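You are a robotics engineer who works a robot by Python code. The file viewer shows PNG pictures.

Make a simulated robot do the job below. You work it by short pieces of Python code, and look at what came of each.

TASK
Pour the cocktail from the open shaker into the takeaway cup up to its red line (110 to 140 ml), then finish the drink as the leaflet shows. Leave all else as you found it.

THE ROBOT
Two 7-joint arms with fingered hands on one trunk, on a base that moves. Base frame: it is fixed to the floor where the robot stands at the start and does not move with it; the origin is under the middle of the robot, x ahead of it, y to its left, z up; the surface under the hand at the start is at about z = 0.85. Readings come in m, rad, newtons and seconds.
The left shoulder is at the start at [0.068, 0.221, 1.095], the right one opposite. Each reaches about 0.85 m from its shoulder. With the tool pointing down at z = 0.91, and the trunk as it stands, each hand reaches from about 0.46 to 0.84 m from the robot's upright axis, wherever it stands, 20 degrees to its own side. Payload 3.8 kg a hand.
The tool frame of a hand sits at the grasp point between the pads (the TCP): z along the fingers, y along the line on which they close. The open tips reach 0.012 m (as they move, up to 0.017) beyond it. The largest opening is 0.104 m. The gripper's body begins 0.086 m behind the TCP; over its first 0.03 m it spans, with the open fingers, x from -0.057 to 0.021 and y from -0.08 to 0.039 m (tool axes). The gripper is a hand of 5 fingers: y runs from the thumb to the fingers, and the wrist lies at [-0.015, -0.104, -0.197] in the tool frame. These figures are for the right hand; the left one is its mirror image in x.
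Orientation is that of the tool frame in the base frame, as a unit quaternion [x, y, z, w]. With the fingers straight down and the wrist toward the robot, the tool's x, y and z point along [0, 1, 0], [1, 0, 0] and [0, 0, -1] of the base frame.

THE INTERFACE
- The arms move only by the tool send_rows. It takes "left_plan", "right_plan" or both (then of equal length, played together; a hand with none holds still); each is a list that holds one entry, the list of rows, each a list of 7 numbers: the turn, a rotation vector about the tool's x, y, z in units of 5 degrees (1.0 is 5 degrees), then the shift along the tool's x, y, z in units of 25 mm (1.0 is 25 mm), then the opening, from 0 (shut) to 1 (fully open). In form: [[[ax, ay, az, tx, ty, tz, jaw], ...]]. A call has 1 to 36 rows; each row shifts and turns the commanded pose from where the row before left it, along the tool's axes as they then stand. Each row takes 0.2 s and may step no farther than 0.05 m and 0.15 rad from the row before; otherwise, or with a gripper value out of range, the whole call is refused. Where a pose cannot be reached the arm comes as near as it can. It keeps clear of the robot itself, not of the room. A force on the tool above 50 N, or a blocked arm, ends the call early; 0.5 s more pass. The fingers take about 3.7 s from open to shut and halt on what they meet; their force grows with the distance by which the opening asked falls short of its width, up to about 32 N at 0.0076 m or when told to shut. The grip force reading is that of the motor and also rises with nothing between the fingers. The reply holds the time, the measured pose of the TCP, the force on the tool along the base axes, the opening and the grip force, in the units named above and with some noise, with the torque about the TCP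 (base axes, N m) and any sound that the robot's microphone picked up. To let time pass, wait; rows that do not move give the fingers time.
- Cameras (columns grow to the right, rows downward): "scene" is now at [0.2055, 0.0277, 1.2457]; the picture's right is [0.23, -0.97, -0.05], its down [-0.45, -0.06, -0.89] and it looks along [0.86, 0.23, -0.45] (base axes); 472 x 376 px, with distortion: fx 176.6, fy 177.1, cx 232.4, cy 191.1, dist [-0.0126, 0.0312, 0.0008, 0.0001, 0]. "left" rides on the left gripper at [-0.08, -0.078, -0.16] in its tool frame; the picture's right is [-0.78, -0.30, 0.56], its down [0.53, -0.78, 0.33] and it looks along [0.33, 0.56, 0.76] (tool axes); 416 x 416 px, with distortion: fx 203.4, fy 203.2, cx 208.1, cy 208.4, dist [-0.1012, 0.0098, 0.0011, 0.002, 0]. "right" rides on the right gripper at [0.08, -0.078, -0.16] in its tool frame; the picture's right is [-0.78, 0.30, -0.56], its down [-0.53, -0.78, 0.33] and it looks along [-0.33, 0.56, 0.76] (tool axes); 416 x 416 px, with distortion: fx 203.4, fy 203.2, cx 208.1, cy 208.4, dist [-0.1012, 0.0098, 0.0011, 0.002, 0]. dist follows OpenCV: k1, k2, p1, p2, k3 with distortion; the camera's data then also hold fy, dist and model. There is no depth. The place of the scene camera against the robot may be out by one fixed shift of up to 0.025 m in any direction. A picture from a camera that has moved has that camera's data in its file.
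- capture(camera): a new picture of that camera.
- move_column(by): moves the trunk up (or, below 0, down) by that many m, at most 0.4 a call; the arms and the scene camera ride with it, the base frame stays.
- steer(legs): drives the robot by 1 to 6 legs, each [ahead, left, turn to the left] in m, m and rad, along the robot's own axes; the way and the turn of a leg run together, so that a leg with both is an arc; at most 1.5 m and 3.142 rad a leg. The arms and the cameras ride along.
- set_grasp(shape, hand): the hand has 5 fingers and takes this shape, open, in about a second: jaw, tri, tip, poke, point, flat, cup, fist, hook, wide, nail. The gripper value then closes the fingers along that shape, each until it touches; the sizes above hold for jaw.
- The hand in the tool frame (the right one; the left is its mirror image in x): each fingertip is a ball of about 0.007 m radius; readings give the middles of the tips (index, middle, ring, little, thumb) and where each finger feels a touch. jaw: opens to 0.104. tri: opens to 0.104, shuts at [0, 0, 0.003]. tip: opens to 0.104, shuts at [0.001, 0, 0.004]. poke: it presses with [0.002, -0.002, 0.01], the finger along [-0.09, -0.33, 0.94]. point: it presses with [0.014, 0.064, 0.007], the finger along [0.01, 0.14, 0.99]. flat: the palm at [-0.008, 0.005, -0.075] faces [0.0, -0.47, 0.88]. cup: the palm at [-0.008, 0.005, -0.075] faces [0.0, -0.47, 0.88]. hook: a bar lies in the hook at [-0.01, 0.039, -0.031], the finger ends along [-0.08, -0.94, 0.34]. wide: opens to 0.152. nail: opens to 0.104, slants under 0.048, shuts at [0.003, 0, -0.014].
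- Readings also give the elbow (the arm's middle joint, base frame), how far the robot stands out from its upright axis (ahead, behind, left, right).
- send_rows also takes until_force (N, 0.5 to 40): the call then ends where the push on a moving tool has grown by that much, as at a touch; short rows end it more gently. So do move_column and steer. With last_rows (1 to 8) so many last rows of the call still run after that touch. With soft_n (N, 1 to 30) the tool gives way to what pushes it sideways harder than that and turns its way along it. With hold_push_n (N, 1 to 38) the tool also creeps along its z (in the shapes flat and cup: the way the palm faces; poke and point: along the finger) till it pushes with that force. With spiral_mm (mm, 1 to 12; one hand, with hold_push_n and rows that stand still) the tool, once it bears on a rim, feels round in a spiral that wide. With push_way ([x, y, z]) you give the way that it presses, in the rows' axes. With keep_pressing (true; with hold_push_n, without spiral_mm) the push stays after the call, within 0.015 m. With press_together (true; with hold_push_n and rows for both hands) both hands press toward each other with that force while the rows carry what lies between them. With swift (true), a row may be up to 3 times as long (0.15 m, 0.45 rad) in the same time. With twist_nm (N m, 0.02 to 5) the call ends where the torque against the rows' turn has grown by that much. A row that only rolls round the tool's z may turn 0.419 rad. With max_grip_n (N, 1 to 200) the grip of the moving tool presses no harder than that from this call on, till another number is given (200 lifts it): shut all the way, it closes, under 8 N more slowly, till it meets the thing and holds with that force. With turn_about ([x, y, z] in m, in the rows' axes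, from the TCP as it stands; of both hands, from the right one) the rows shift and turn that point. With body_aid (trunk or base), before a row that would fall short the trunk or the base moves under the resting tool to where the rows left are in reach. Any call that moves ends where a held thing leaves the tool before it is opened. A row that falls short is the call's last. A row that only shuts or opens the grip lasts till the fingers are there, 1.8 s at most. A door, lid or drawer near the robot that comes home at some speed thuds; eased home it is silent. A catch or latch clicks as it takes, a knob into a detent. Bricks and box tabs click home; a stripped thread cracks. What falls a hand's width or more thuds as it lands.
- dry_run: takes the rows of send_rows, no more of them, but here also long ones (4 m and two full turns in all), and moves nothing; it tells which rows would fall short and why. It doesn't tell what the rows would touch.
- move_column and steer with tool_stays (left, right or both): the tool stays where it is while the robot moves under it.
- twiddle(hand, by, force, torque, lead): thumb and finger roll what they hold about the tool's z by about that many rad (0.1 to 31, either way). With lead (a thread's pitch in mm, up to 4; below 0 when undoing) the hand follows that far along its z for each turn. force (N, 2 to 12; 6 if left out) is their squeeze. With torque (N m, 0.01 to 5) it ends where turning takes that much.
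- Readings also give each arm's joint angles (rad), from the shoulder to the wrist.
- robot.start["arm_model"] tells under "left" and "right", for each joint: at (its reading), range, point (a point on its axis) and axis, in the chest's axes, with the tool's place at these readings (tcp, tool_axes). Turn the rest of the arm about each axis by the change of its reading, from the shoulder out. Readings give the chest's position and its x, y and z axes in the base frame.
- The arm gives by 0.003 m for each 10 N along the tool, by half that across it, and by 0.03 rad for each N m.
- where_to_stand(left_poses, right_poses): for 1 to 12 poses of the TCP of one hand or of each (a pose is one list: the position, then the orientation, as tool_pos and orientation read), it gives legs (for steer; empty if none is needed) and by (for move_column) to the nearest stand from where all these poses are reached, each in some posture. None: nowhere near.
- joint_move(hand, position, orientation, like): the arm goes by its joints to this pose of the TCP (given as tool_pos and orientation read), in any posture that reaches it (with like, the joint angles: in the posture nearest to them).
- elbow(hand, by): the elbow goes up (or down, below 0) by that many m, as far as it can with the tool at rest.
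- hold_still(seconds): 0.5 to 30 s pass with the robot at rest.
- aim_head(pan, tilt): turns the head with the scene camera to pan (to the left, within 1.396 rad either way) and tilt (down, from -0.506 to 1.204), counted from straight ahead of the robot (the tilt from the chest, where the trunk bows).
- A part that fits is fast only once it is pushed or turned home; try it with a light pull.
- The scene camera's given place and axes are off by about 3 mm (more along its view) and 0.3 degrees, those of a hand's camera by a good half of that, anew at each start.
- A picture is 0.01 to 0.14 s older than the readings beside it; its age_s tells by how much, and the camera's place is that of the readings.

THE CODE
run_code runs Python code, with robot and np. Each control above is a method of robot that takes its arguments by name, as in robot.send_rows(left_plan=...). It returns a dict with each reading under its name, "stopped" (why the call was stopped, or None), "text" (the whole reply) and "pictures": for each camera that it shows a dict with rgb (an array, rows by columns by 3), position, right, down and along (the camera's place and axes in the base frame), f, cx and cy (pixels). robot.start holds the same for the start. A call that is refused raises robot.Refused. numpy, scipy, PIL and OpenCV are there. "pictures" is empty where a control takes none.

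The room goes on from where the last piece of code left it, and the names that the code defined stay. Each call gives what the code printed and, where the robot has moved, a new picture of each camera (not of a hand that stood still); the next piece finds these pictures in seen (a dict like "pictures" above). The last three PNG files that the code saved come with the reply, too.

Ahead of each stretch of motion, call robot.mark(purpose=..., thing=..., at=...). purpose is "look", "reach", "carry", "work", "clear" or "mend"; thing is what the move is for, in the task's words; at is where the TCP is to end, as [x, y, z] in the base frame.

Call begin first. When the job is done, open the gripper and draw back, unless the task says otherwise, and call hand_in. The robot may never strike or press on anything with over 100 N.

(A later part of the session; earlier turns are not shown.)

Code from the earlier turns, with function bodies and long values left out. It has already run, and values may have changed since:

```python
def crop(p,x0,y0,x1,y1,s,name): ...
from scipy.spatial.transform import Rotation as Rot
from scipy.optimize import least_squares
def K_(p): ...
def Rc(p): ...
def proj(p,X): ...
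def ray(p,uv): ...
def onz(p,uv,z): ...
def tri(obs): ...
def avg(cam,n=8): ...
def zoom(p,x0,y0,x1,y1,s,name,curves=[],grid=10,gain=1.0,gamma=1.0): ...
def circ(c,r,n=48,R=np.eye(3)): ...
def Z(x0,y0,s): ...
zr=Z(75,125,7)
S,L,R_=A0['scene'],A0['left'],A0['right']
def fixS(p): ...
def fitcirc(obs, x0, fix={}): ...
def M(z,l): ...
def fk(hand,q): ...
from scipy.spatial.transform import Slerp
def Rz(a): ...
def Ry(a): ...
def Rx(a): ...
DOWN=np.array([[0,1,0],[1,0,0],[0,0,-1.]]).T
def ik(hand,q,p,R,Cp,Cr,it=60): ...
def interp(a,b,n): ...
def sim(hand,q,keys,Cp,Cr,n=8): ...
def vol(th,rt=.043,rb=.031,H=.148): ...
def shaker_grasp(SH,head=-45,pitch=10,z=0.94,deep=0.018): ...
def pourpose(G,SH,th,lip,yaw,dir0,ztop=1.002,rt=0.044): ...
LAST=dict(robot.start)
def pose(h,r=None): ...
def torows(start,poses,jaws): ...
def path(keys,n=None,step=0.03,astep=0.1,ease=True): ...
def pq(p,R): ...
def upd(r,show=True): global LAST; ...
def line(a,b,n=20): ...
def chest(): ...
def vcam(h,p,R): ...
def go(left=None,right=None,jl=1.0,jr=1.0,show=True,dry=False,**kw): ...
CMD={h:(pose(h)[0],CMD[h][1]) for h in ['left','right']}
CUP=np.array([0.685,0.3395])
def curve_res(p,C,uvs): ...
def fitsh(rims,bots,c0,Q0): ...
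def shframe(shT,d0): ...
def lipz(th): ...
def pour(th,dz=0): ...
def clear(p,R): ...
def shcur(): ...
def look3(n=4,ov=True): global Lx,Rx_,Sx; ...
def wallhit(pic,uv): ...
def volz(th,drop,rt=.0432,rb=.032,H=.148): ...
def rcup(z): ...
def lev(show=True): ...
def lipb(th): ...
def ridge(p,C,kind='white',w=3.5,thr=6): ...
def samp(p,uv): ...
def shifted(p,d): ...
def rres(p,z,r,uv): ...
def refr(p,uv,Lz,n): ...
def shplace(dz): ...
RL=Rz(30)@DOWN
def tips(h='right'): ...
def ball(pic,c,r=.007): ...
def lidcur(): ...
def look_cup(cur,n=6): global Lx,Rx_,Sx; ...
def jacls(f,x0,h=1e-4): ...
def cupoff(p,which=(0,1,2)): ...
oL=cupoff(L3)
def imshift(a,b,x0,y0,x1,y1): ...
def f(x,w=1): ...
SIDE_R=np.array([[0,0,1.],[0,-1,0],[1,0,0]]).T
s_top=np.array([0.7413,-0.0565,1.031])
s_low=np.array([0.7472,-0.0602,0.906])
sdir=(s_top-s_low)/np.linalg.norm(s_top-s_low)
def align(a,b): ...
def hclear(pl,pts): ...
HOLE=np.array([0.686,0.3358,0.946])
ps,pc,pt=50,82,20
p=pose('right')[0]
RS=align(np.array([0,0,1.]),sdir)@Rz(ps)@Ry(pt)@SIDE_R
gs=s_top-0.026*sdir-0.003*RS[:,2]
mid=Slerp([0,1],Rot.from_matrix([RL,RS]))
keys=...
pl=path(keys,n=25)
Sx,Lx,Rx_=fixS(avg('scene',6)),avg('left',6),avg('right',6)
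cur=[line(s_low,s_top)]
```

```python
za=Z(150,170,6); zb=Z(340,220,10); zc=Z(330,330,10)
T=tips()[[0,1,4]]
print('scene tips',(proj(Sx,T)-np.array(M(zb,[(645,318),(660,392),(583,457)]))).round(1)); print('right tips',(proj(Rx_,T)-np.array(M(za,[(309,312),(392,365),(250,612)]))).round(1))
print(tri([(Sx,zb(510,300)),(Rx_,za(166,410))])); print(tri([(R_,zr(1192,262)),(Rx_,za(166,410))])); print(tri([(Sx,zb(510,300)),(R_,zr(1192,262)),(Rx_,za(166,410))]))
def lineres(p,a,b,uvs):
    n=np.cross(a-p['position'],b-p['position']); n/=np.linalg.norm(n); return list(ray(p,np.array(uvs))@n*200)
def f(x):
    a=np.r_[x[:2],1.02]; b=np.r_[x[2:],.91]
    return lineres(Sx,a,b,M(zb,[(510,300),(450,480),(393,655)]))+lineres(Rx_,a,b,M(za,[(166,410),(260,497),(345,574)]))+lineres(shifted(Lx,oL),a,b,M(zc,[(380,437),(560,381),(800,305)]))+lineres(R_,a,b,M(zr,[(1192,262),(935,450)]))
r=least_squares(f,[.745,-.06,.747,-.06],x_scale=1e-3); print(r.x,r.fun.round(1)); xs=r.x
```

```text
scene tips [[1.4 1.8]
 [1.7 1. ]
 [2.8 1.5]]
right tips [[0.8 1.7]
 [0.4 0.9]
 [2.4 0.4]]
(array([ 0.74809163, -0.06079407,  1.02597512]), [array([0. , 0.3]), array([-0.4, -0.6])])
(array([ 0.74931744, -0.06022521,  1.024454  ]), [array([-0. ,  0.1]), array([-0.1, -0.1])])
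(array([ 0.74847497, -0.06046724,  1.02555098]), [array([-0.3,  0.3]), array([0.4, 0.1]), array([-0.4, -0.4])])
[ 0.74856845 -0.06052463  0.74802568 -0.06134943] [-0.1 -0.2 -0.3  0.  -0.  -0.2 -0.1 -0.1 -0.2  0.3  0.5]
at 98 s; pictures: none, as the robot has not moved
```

```python
STR=np.array([0.7485,-0.0608]); RS=Rz(50)@Ry(20)@SIDE_R
gs=np.r_[STR,1.0]-0.003*RS[:,2]
CMD['right']=(pose('right')[0],CMD['right'][1])
go(right=path([CMD['right'],(gs,RS)],n=5),jr=[.34,.32,.28,.24,.2])
Sx,Rx_=fixS(avg('scene',6)),avg('right',6)
cur=[line([*STR,.9],[*STR,1.025])]
zoom(Rx_,160,190,270,300,9,'a.png',cur+[(ball(Rx_,t),(255,0,0)) for t in tips()[[0,1,4]]]); zoom(Sx,360,230,430,300,12,'b.png',cur+[(ball(Sx,t),(255,0,0)) for t in tips()[[0,1,4]]])
p,R=pose('right'); print(R.T@(np.r_[STR,1.0]-p))
```

```text
right t 99.1 pos [ 0.746  -0.0608  1.0012] err mm [-0.7  2.2  0.2] rot err deg [-0.1 -0.2 -0. ]
  right_force: [-0.5, 0.0, 0.0]
  right_wrist_torque: [0.01, 0.03, 0.0]
  right_width: 0.0235
  right_finger_force: 0.0
  right_fingertips: [[0.008, 0.0178, 0.0042], [-0.0084, 0.0179, 0.0029], [-0.0256, -0.0066, -0.0552], [-0.0367, -0.0082, -0.0623], [0.0009, -0.016, 0.002]]
  right_joint angles: [0.227, 1.038, -0.216, 1.916, -2.59, 0.438, -1.274]
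  right_elbow: [0.2308, -0.2458, 1.0332]
  right joints allow a turn about the tool's z of: [6.283, -2.618]
STOP: None ["right joints allow a turn about the tool's z of: [6.283, -2.618]"]
[-0.00058622  0.00190951  0.00192356]
at 99 s; pictures: scene, right, a.png, b.png
```

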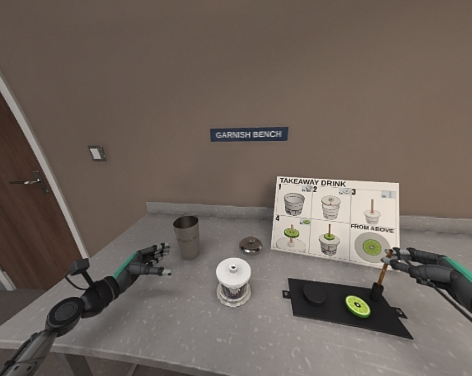

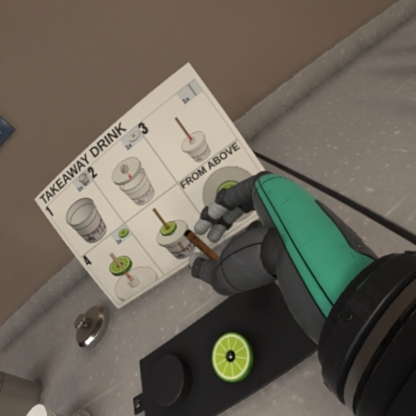

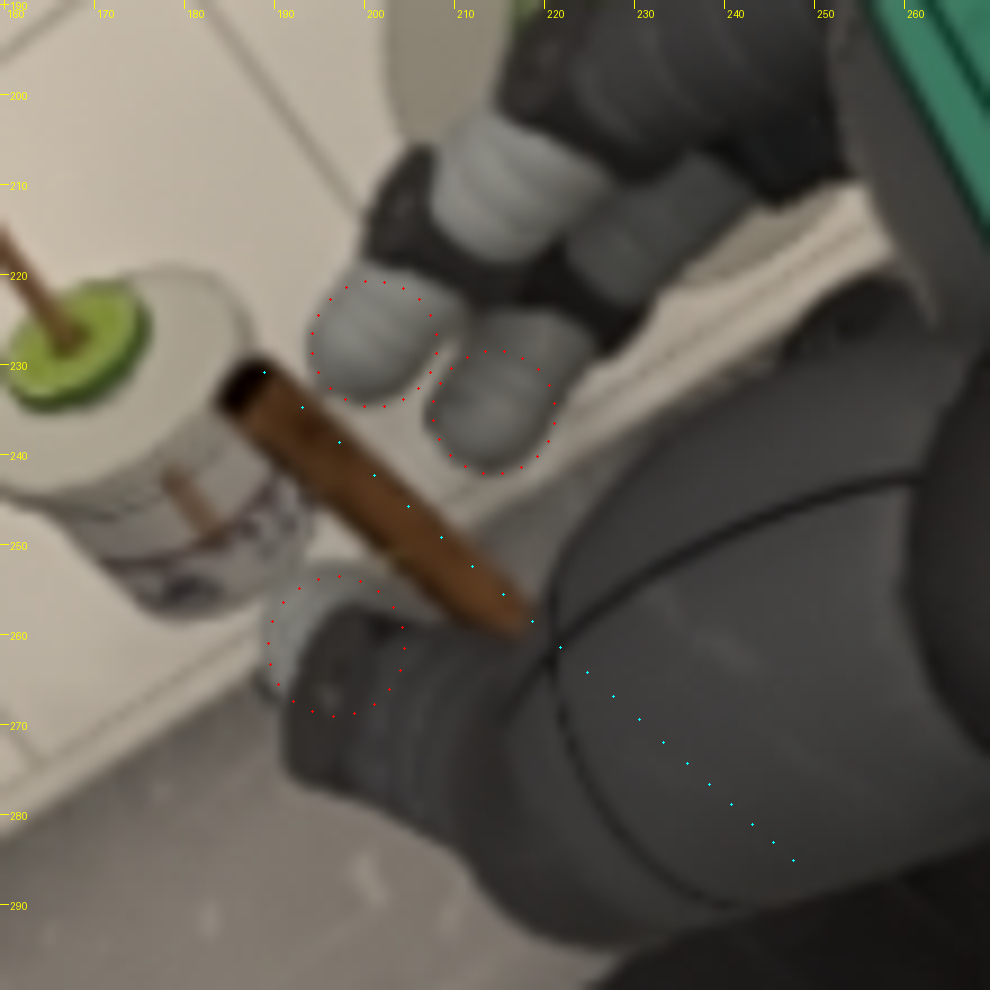

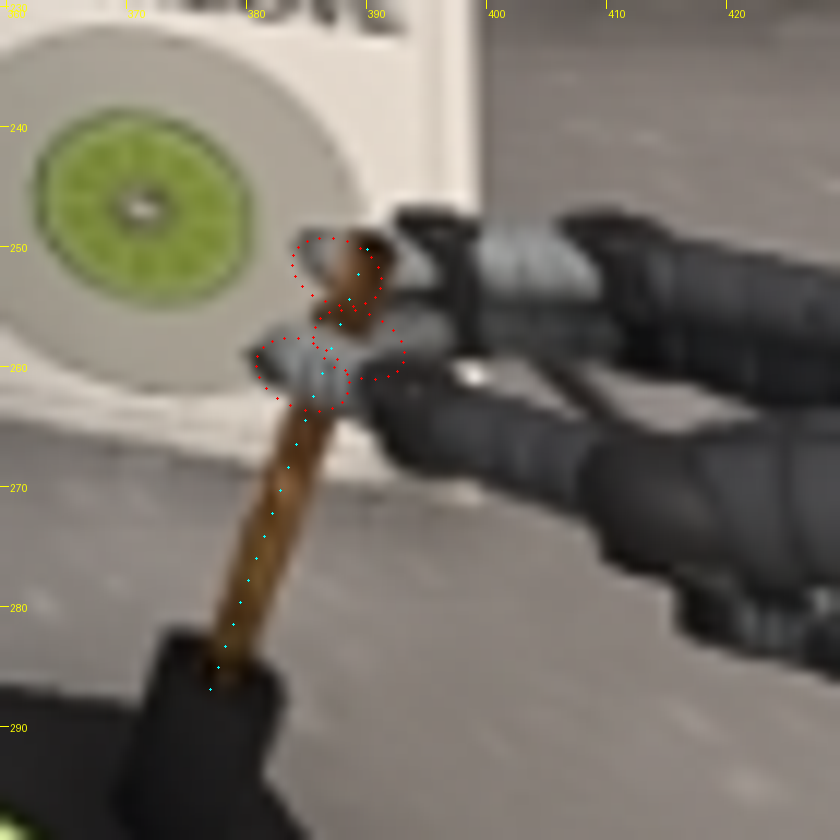

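```python
go(right=[CMD['right']],jr=0.0,max_grip_n=10)
Sx,Rx_=fixS(avg('scene',6)),avg('right',6)
zoom(Rx_,160,190,290,320,8,'a.png',cur+[(ball(Rx_,t),(255,0,0)) for t in tips()[[0,1,4]]]); zoom(Sx,360,230,430,300,12,'b.png',cur)
```

```text
right t 100.8 pos [ 0.7449 -0.0597  1.0007] err mm [-1.8  3.3 -0.3] rot err deg [-0.1 -0.1  0.1]
  right_force: [1.4, 1.1, 0.4]
  right_mean force: [0.17, 0.73, -0.04]
  right_wrist_torque: [-0.03, -0.03, 0.0]
  right_width: 0.0018
  right_finger_force: 10.3
  right_fingertips: [[0.0087, 0.0044, 0.0023], [-0.0091, 0.0078, 0.003], [-0.0254, -0.0065, -0.06], [-0.0364, -0.0067, -0.0659], [-0.0001, -0.0045, 0.0023]]
  right_touch: [-, [-0.0095, 0.0038, 0.0002], -, -, [-0.0008, -0.0006, -0.0029]]
  right_joint angles: [0.227, 1.035, -0.218, 1.918, -2.592, 0.438, -1.274]
  right_elbow: [0.2319, -0.2466, 1.0326]
  right joints allow a turn about the tool's z of: [6.283, -2.618]
STOP: None ["right joints allow a turn about the tool's z of: [6.283, -2.618]"]
at 101 s; pictures: scene, right, a.png, b.png
```

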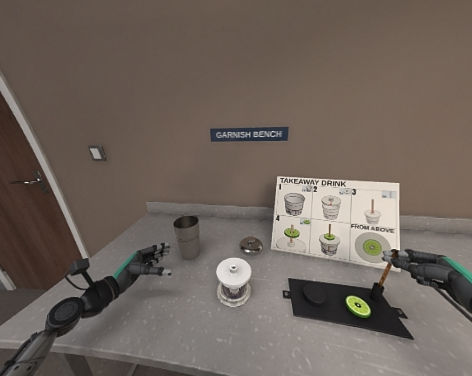

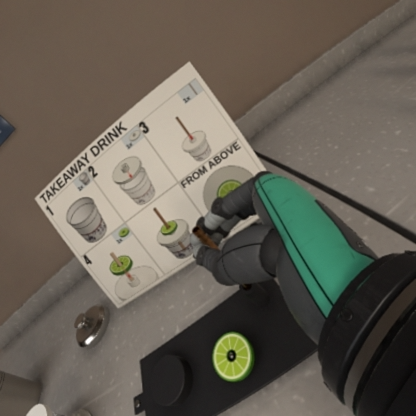

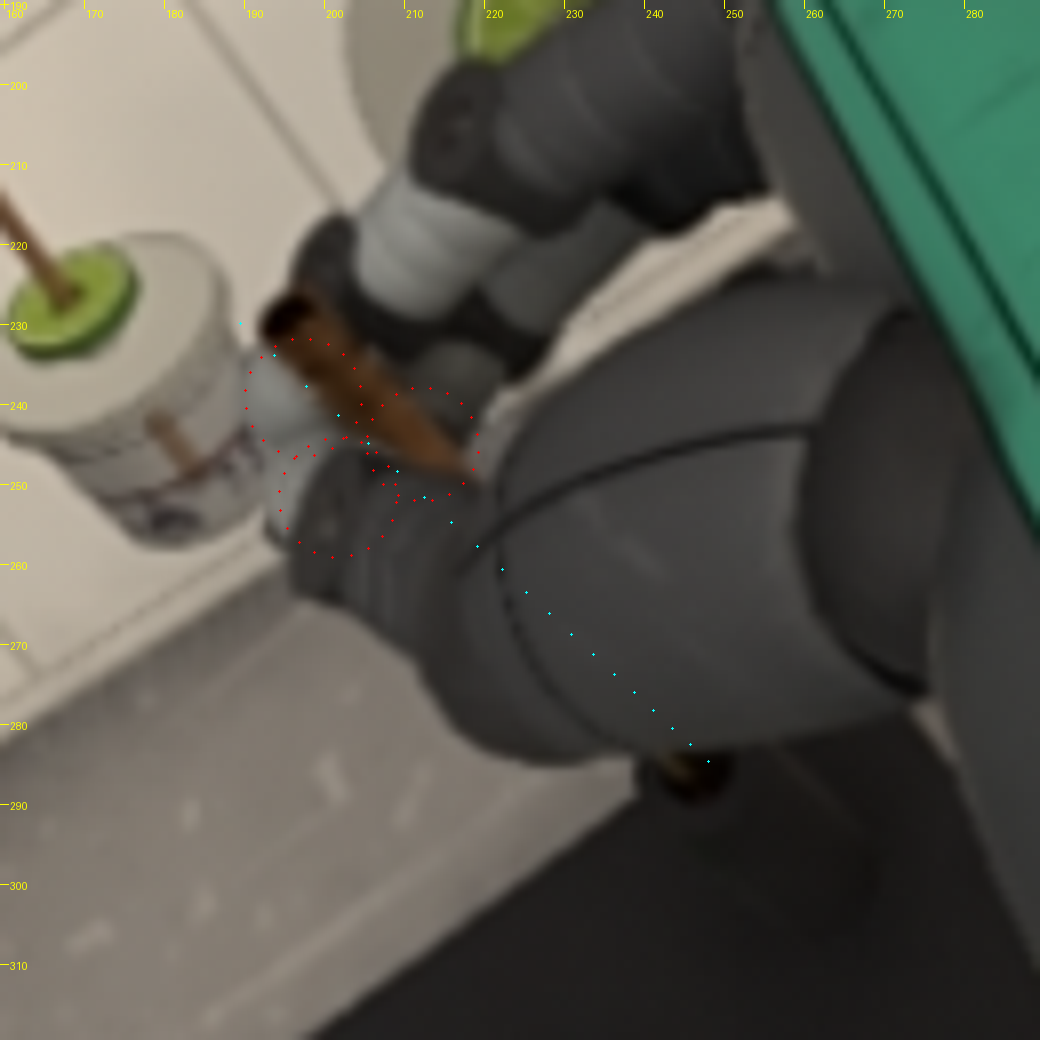

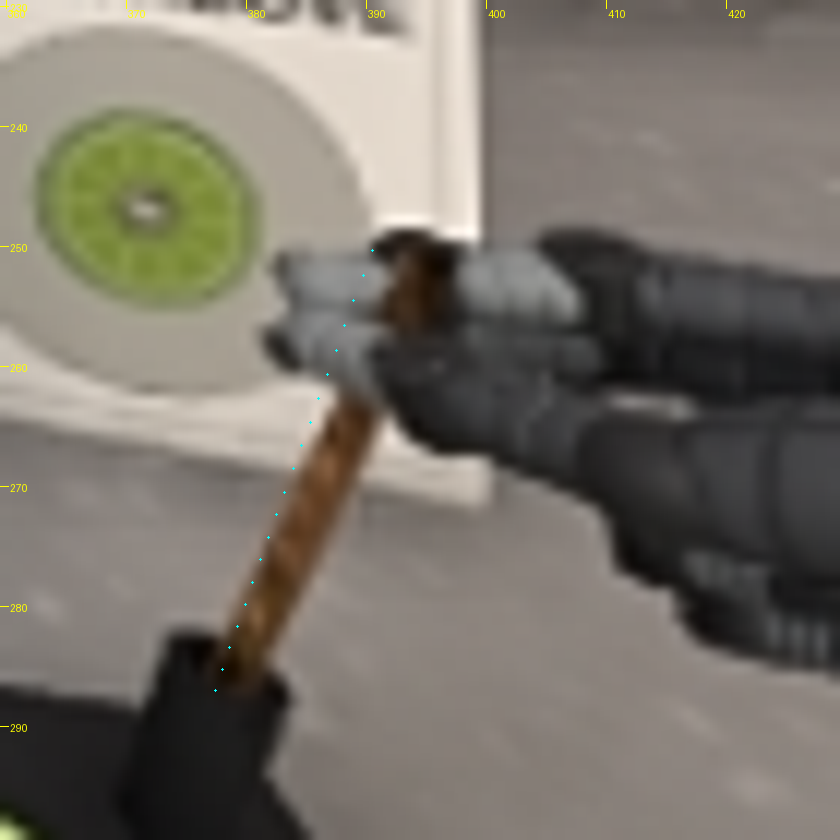

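```python
robot.mark(purpose='carry',thing='straw',at=[0.686,0.336,1.0])
p,R=pose('right'); CMD['right']=(p,RS); SG=p.copy()
go(right=path([CMD['right'],(p+[.001,.001,.032],RS)],n=5),jr=0.0)
Sx,Rx_,Lx=fixS(avg('scene',6)),avg('right',6),avg('left',4)
zoom(Rx_,160,190,290,320,8,'a.png',cur); zoom(Sx,355,220,435,300,12,'b.png',cur);zoom(Lx,330,330,416,416,10,'c.png',cur)
```

```text
right t 102.3 pos [ 0.7476 -0.0621  1.0326] err mm [ 1.7 -3.4 -0.1] rot err deg [-0.1 -0.1  0.1]
  right_force: [0.9, 0.2, -0.2]
  right_wrist_torque: [0.02, -0.01, 0.0]
  right_width: 0.0003
  right_finger_force: 4.6
  right_fingertips: [[0.0089, 0.0029, 0.0025], [-0.0084, 0.0047, 0.0024], [-0.0258, -0.0039, -0.0657], [-0.0365, -0.0052, -0.0702], [-0.0004, -0.0031, 0.0011]]
  right_joint angles: [0.278, 1.089, -0.211, 1.948, -2.525, 0.49, -1.271]
  right_elbow: [0.2387, -0.2526, 1.048]
  right joints allow a turn about the tool's z of: [5.585, -2.793]
STOP: None ["right joints allow a turn about the tool's z of: [5.585, -2.793]"]
at 102 s; pictures: scene, right, a.png, b.png, c.png
```

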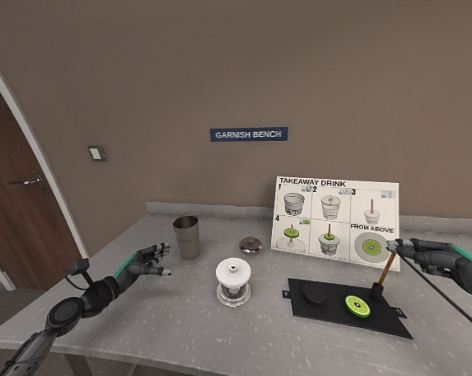

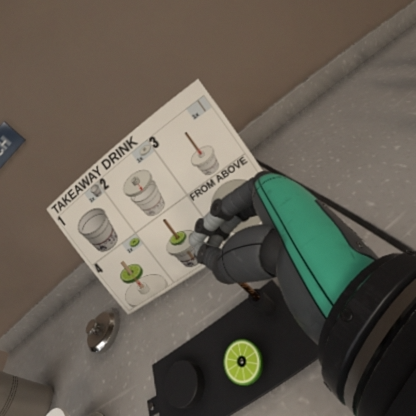

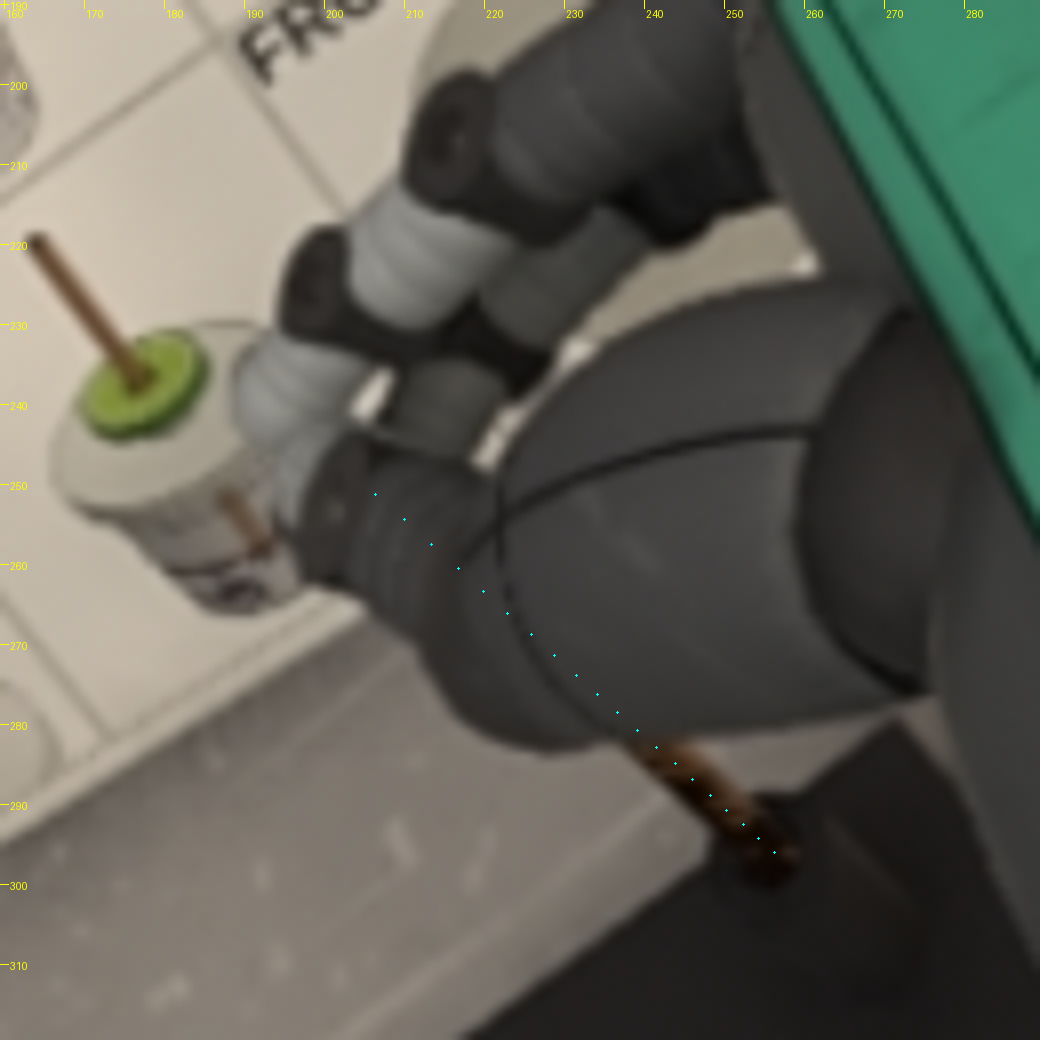

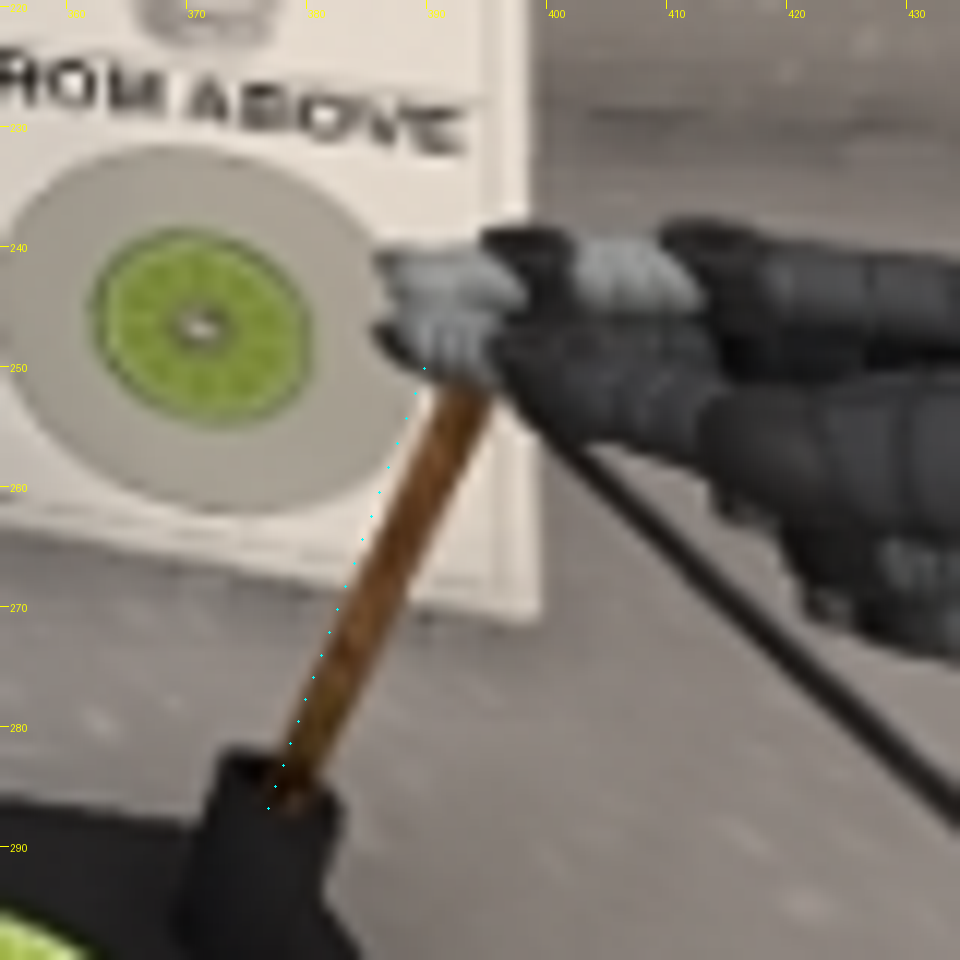

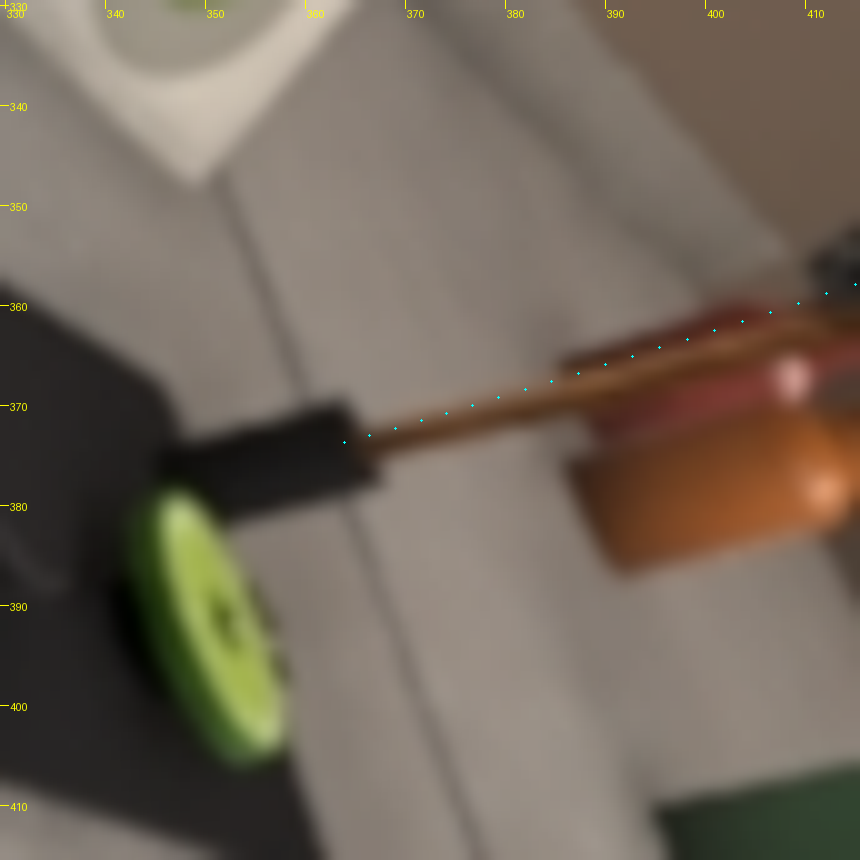

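```python
za=Z(160,190,8); zb=Z(355,220,12); zc=Z(330,330,10)
def f(x):
    a=np.r_[x[:2],1.0]; b=np.r_[x[2:],.91]
    return lineres(Sx,a,b,M(zb,[(465,400),(380,590),(297,775)]))+lineres(Rx_,a,b,M(za,[(665,752),(760,838)]))+lineres(shifted(Lx,oL),a,b,M(zc,[(380,443),(560,400),(780,342)]))
r=least_squares(f,[.745,-.06,.747,-.06],x_scale=1e-3); print(r.x,r.fun.round(1)); xs=r.x
sdir=np.r_[xs[:2]-xs[2:],.09]; sdir/=np.linalg.norm(sdir); print(sdir)
for ps,pc in [(45,76),(50,82)]:
    RS2=align(np.array([0,0,1.]),sdir)@Rz(ps)@Ry(3)@SIDE_R; gs=np.r_[xs[:2],1.0]-0.0037*RS2[:,2]; RC_=Rz(pc)@Ry(3)@SIDE_R
    keys=[pose('right'),(gs,RS2),(gs+[0,0,.1],RS2),(np.r_[CUP,1.11],RC_),(np.r_[CUP,1.0],RC_)]
    sim('right',LAST['right_joint angles'],keys[1:],*chest())
    go(right=sum([interp(a,b,5) for a,b in zip(keys[:-1],keys[1:])],[]),jr=.2,dry=True)
```

```text
[ 0.74227309 -0.06363245  0.74588392 -0.06179711] [-0.1 -0.1 -0.   0.1 -0.   0.   0.   0.1]
[-0.04007978 -0.02037205  0.99898878]
[ 0.74  -0.066  1.   ] [ 0.05  0.66 -0.01  1.87 -2.79  0.19 -1.27] err 0.0000 elb [ 0.2  -0.18  0.95] wr [ 0.526 -0.132  0.985]
[ 0.74  -0.066  1.1  ] [ 0.15  0.8   0.03  2.03 -2.73  0.42 -1.16] err 0.0000 elb [ 0.22 -0.21  0.98] wr [ 0.526 -0.132  1.085]
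[0.685 0.34  1.11 ] [ 0.5   0.04 -0.55  1.94 -2.86  0.72 -1.58] err 0.0002 elb [0.32 0.   0.92] wr [0.536 0.173 1.105]
[0.685 0.34  1.   ] [ 0.37  0.13 -0.61  1.79 -2.86  0.4  -1.62] err 0.0000 elb [ 0.28 -0.02  0.91] wr [0.536 0.173 0.995]
every row is in reach
right fingertips at the last pose, as now bent (base frame): [[0.689, 0.34, 1.011], [0.69, 0.337, 0.993], [0.665, 0.273, 0.981], [0.663, 0.268, 0.969], [0.682, 0.339, 1.002]]
[ 0.74  -0.066  1.   ] [ 0.08  0.82 -0.1   1.82 -2.66  0.08 -1.25] err 0.0000 elb [ 0.21 -0.21  0.98] wr [ 0.533 -0.151  0.985]
[ 0.74  -0.066  1.1  ] [ 0.16  0.95 -0.02  1.97 -2.58  0.29 -1.17] err 0.0000 elb [ 0.22 -0.24  1.01] wr [ 0.533 -0.151  1.085]
[0.685 0.34  1.11 ] [ 0.72  0.32 -0.74  1.9  -2.72  0.58 -1.33] err 0.0000 elb [ 0.37 -0.07  0.96] wr [0.554 0.158 1.105]
[0.685 0.34  1.   ] [ 0.56  0.33 -0.79  1.75 -2.78  0.3  -1.41] err 0.0000 elb [ 0.33 -0.07  0.94] wr [0.554 0.158 0.995]
every row is in reach
right fingertips at the last pose, as now bent (base frame): [[0.689, 0.34, 1.011], [0.69, 0.338, 0.993], [0.672, 0.271, 0.981], [0.67, 0.266, 0.969], [0.682, 0.339, 1.002]]
at 102 s; pictures: scene
```

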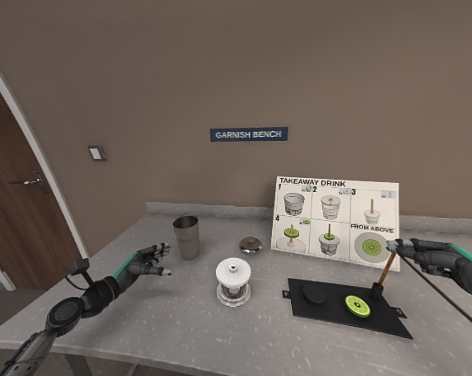

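```python
ps=46
RS2=align(np.array([0,0,1.]),sdir)@Rz(ps)@Ry(3)@SIDE_R; gs=np.r_[xs[:2],1.0]-0.0037*RS2[:,2]
robot.mark(purpose='mend',thing='straw',at=list(map(float,gs)))
CMD['right']=(pose('right')[0],RS)
pl=[CMD['right']]+path([CMD['right'],(gs,RS2)],n=7)
go(right=pl,jr=0.18)
def look_straw():
    global Sx,Rx_,Lx
    Sx,Rx_,Lx=fixS(avg('scene',8)),avg('right',8),avg('left',4)
    cur=[line(np.r_[xs[2:],.91],np.r_[xs[:2],1.0]+.025*sdir)]
    zoom(Rx_,160,195,260,295,10,'a.png',cur+[(ball(Rx_,t),(255,0,0)) for t in tips()[[0,1,4]]]); zoom(Sx,365,235,420,290,18,'b.png',cur+[(ball(Sx,t),(255,0,0)) for t in tips()[[0,1,4]]])
look_straw()
```

```text
right t 104.9 pos [ 0.7393 -0.0665  1.0028] err mm [-0.4 -0.2  2.8] rot err deg [-0.1 -0.3  0. ]
  right_force: [0.3, 1.1, -0.1]
  right_wrist_torque: [0.02, -0.03, 0.04]
  right_width: 0.0187
  right_finger_force: 0.0
  right_fingertips: [[0.0093, 0.0164, 0.0044], [-0.0088, 0.0159, 0.0037], [-0.0254, -0.0074, -0.0558], [-0.0376, -0.0077, -0.0618], [0.0003, -0.0186, 0.0032]]
  right_joint angles: [0.049, 0.677, -0.009, 1.874, -2.695, 0.175, -1.354]
  right_elbow: [0.203, -0.1822, 0.9553]
  right joints allow a turn about the tool's z of: [6.283, -2.443]
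STOP: None ["right joints allow a turn about the tool's z of: [6.283, -2.443]"]
at 105 s; pictures: scene, right, a.png, b.png
```

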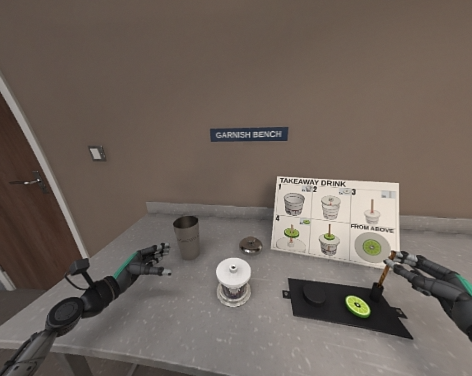

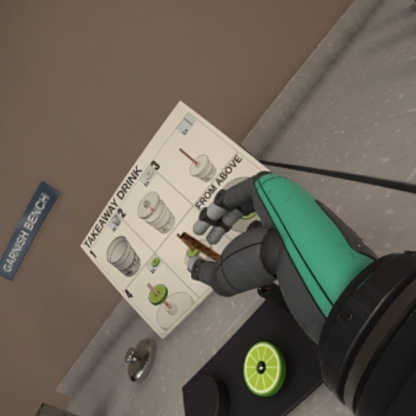

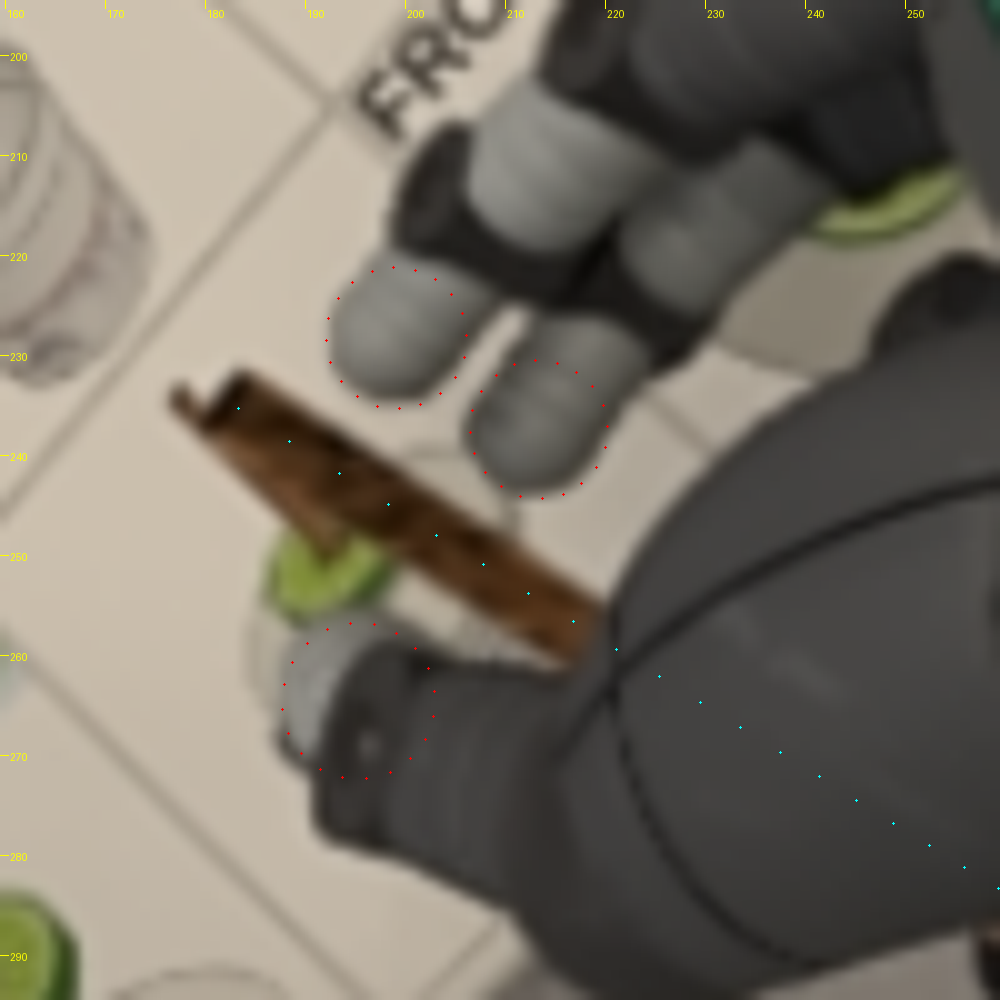

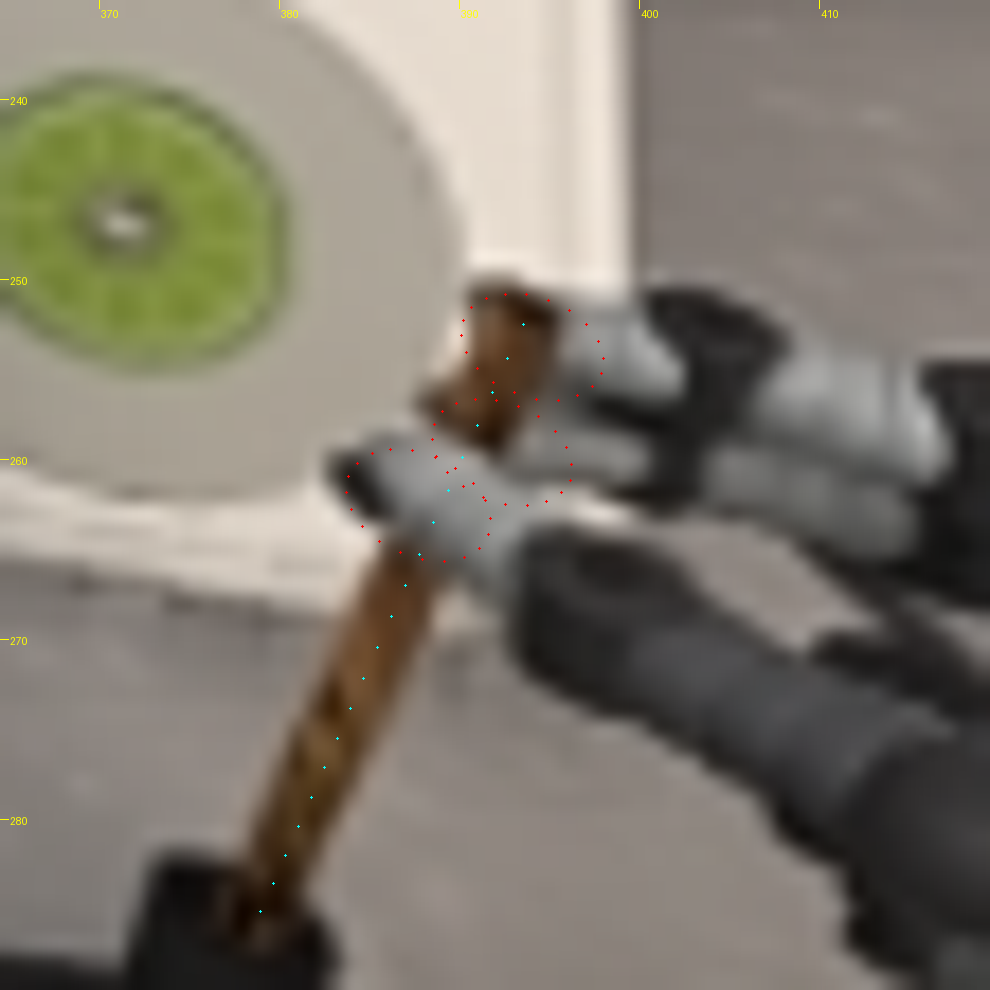

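```python
go(right=[CMD['right']]*2,jr=0.0,max_grip_n=5)
look_straw()
```

```text
right t 106.4 pos [ 0.7395 -0.0665  1.0026] err mm [-0.2 -0.2  2.6] rot err deg [-0.1 -0.3  0. ]
  right_force: [0.7, 0.0, 0.6]
  right_mean force: [0.05, 0.05, 0.05]
  right_wrist_torque: [0.03, -0.02, -0.04]
  right_width: 0.0
  right_finger_force: 5.0
  right_fingertips: [[0.0093, 0.0078, 0.0035], [-0.0077, 0.0066, 0.0037], [-0.0251, -0.0069, -0.0607], [-0.0363, -0.0087, -0.0661], [0.0006, -0.0104, 0.0034]]
  right_touch: [[0.0092, 0.0023, 0.0037], [-0.0078, 0.0018, 0.006], -, -, [-0.0001, -0.0053, 0.0035]]
  right_joint angles: [0.049, 0.677, -0.009, 1.873, -2.695, 0.175, -1.354]
  right_elbow: [0.203, -0.1822, 0.9553]
  right joints allow a turn about the tool's z of: [6.283, -2.443]
STOP: None ["right joints allow a turn about the tool's z of: [6.283, -2.443]"]
at 106 s; pictures: scene, right, a.png, b.png
```

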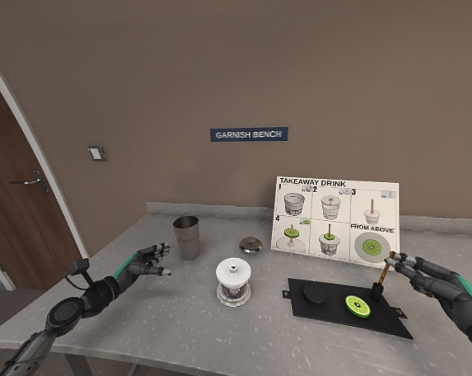

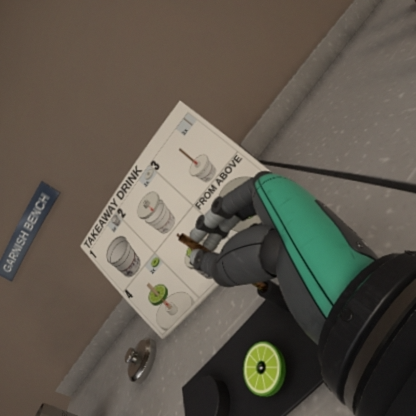

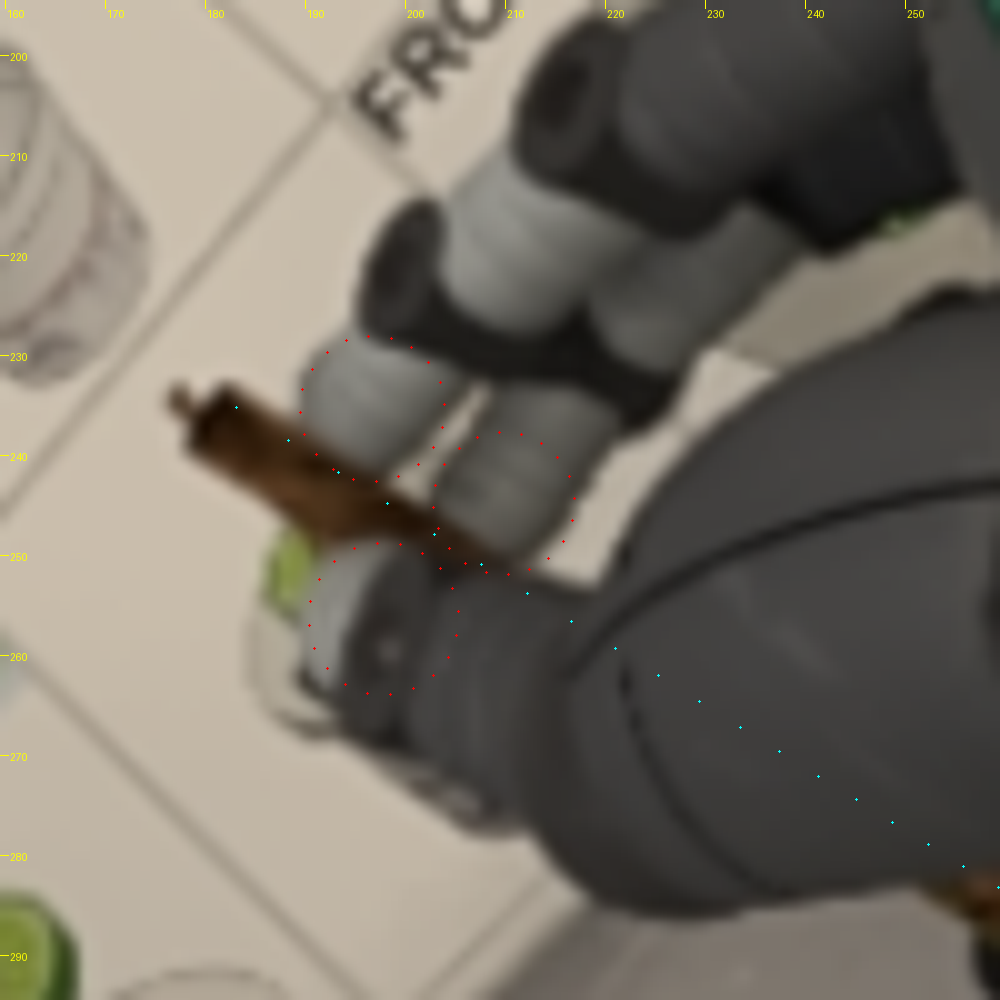

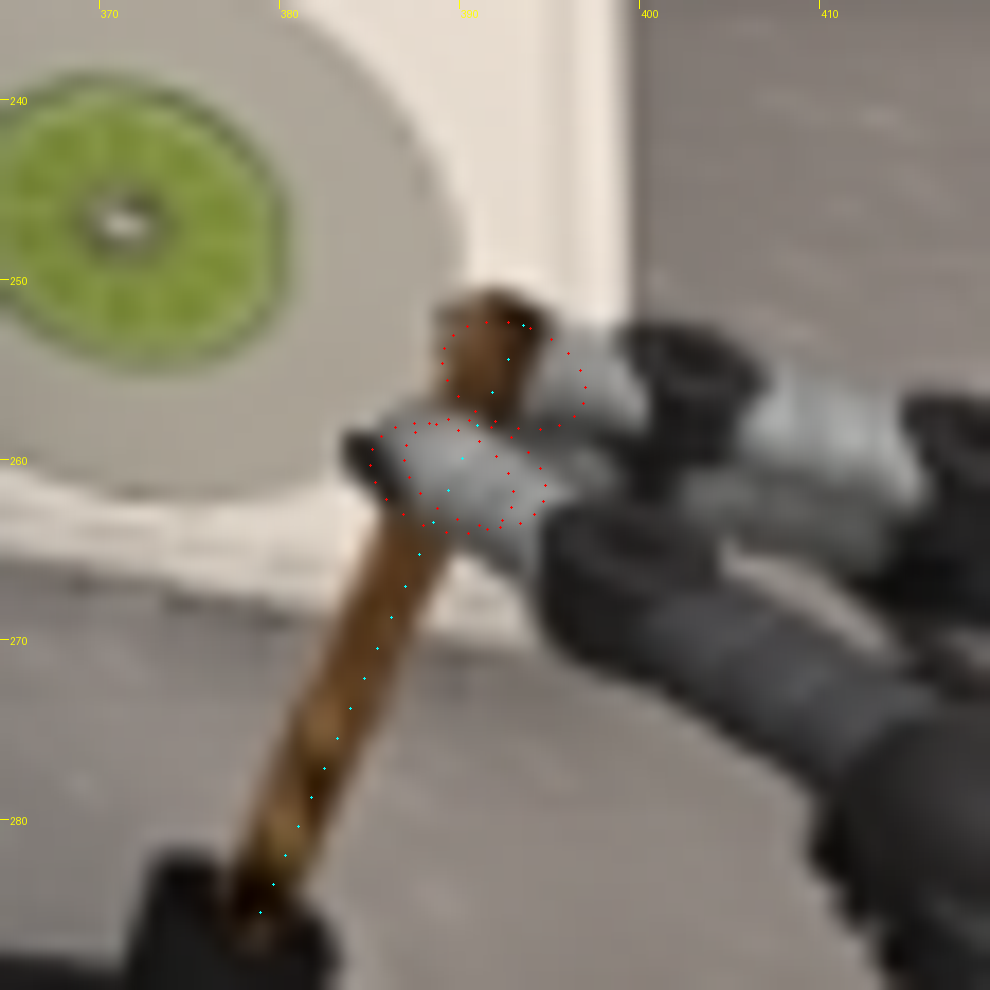

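```python
robot.mark(purpose='carry',thing='straw',at=[0.686,0.333,1.003])
p0=CMD['right'][0]
go(right=path([CMD['right'],(p0+.032*sdir,RS2)],n=5),jr=0.0)
look_straw(); zoom(Rx_,160,205,300,325,8,'a.png')
```

```text
right t 107.8 pos [ 0.7382 -0.0656  1.0327] err mm [-0.2  1.3  0.7] rot err deg [-0.1 -0.3  0. ]
  right_force: [0.1, -0.7, -0.7]
  right_wrist_torque: [0.02, 0.01, 0.03]
  right_width: 0.0
  right_finger_force: 5.0
  right_fingertips: [[0.0093, 0.0078, 0.0035], [-0.0077, 0.0066, 0.0037], [-0.024, -0.0056, -0.0643], [-0.0377, -0.006, -0.0689], [0.0006, -0.0104, 0.0034]]
  right_touch: [[0.0086, 0.0018, 0.0036], [-0.0088, 0.0028, 0.0052], -, -, [0.0002, -0.0053, 0.0039]]
  right_joint angles: [0.066, 0.637, 0.059, 1.932, -2.532, 0.281, -1.534]
  right_elbow: [0.205, -0.1774, 0.9466]
  right joints allow a turn about the tool's z of: [5.76, -2.443]
STOP: None ["right joints allow a turn about the tool's z of: [5.76, -2.443]"]
at 108 s; pictures: scene, right, b.png, a.png
```

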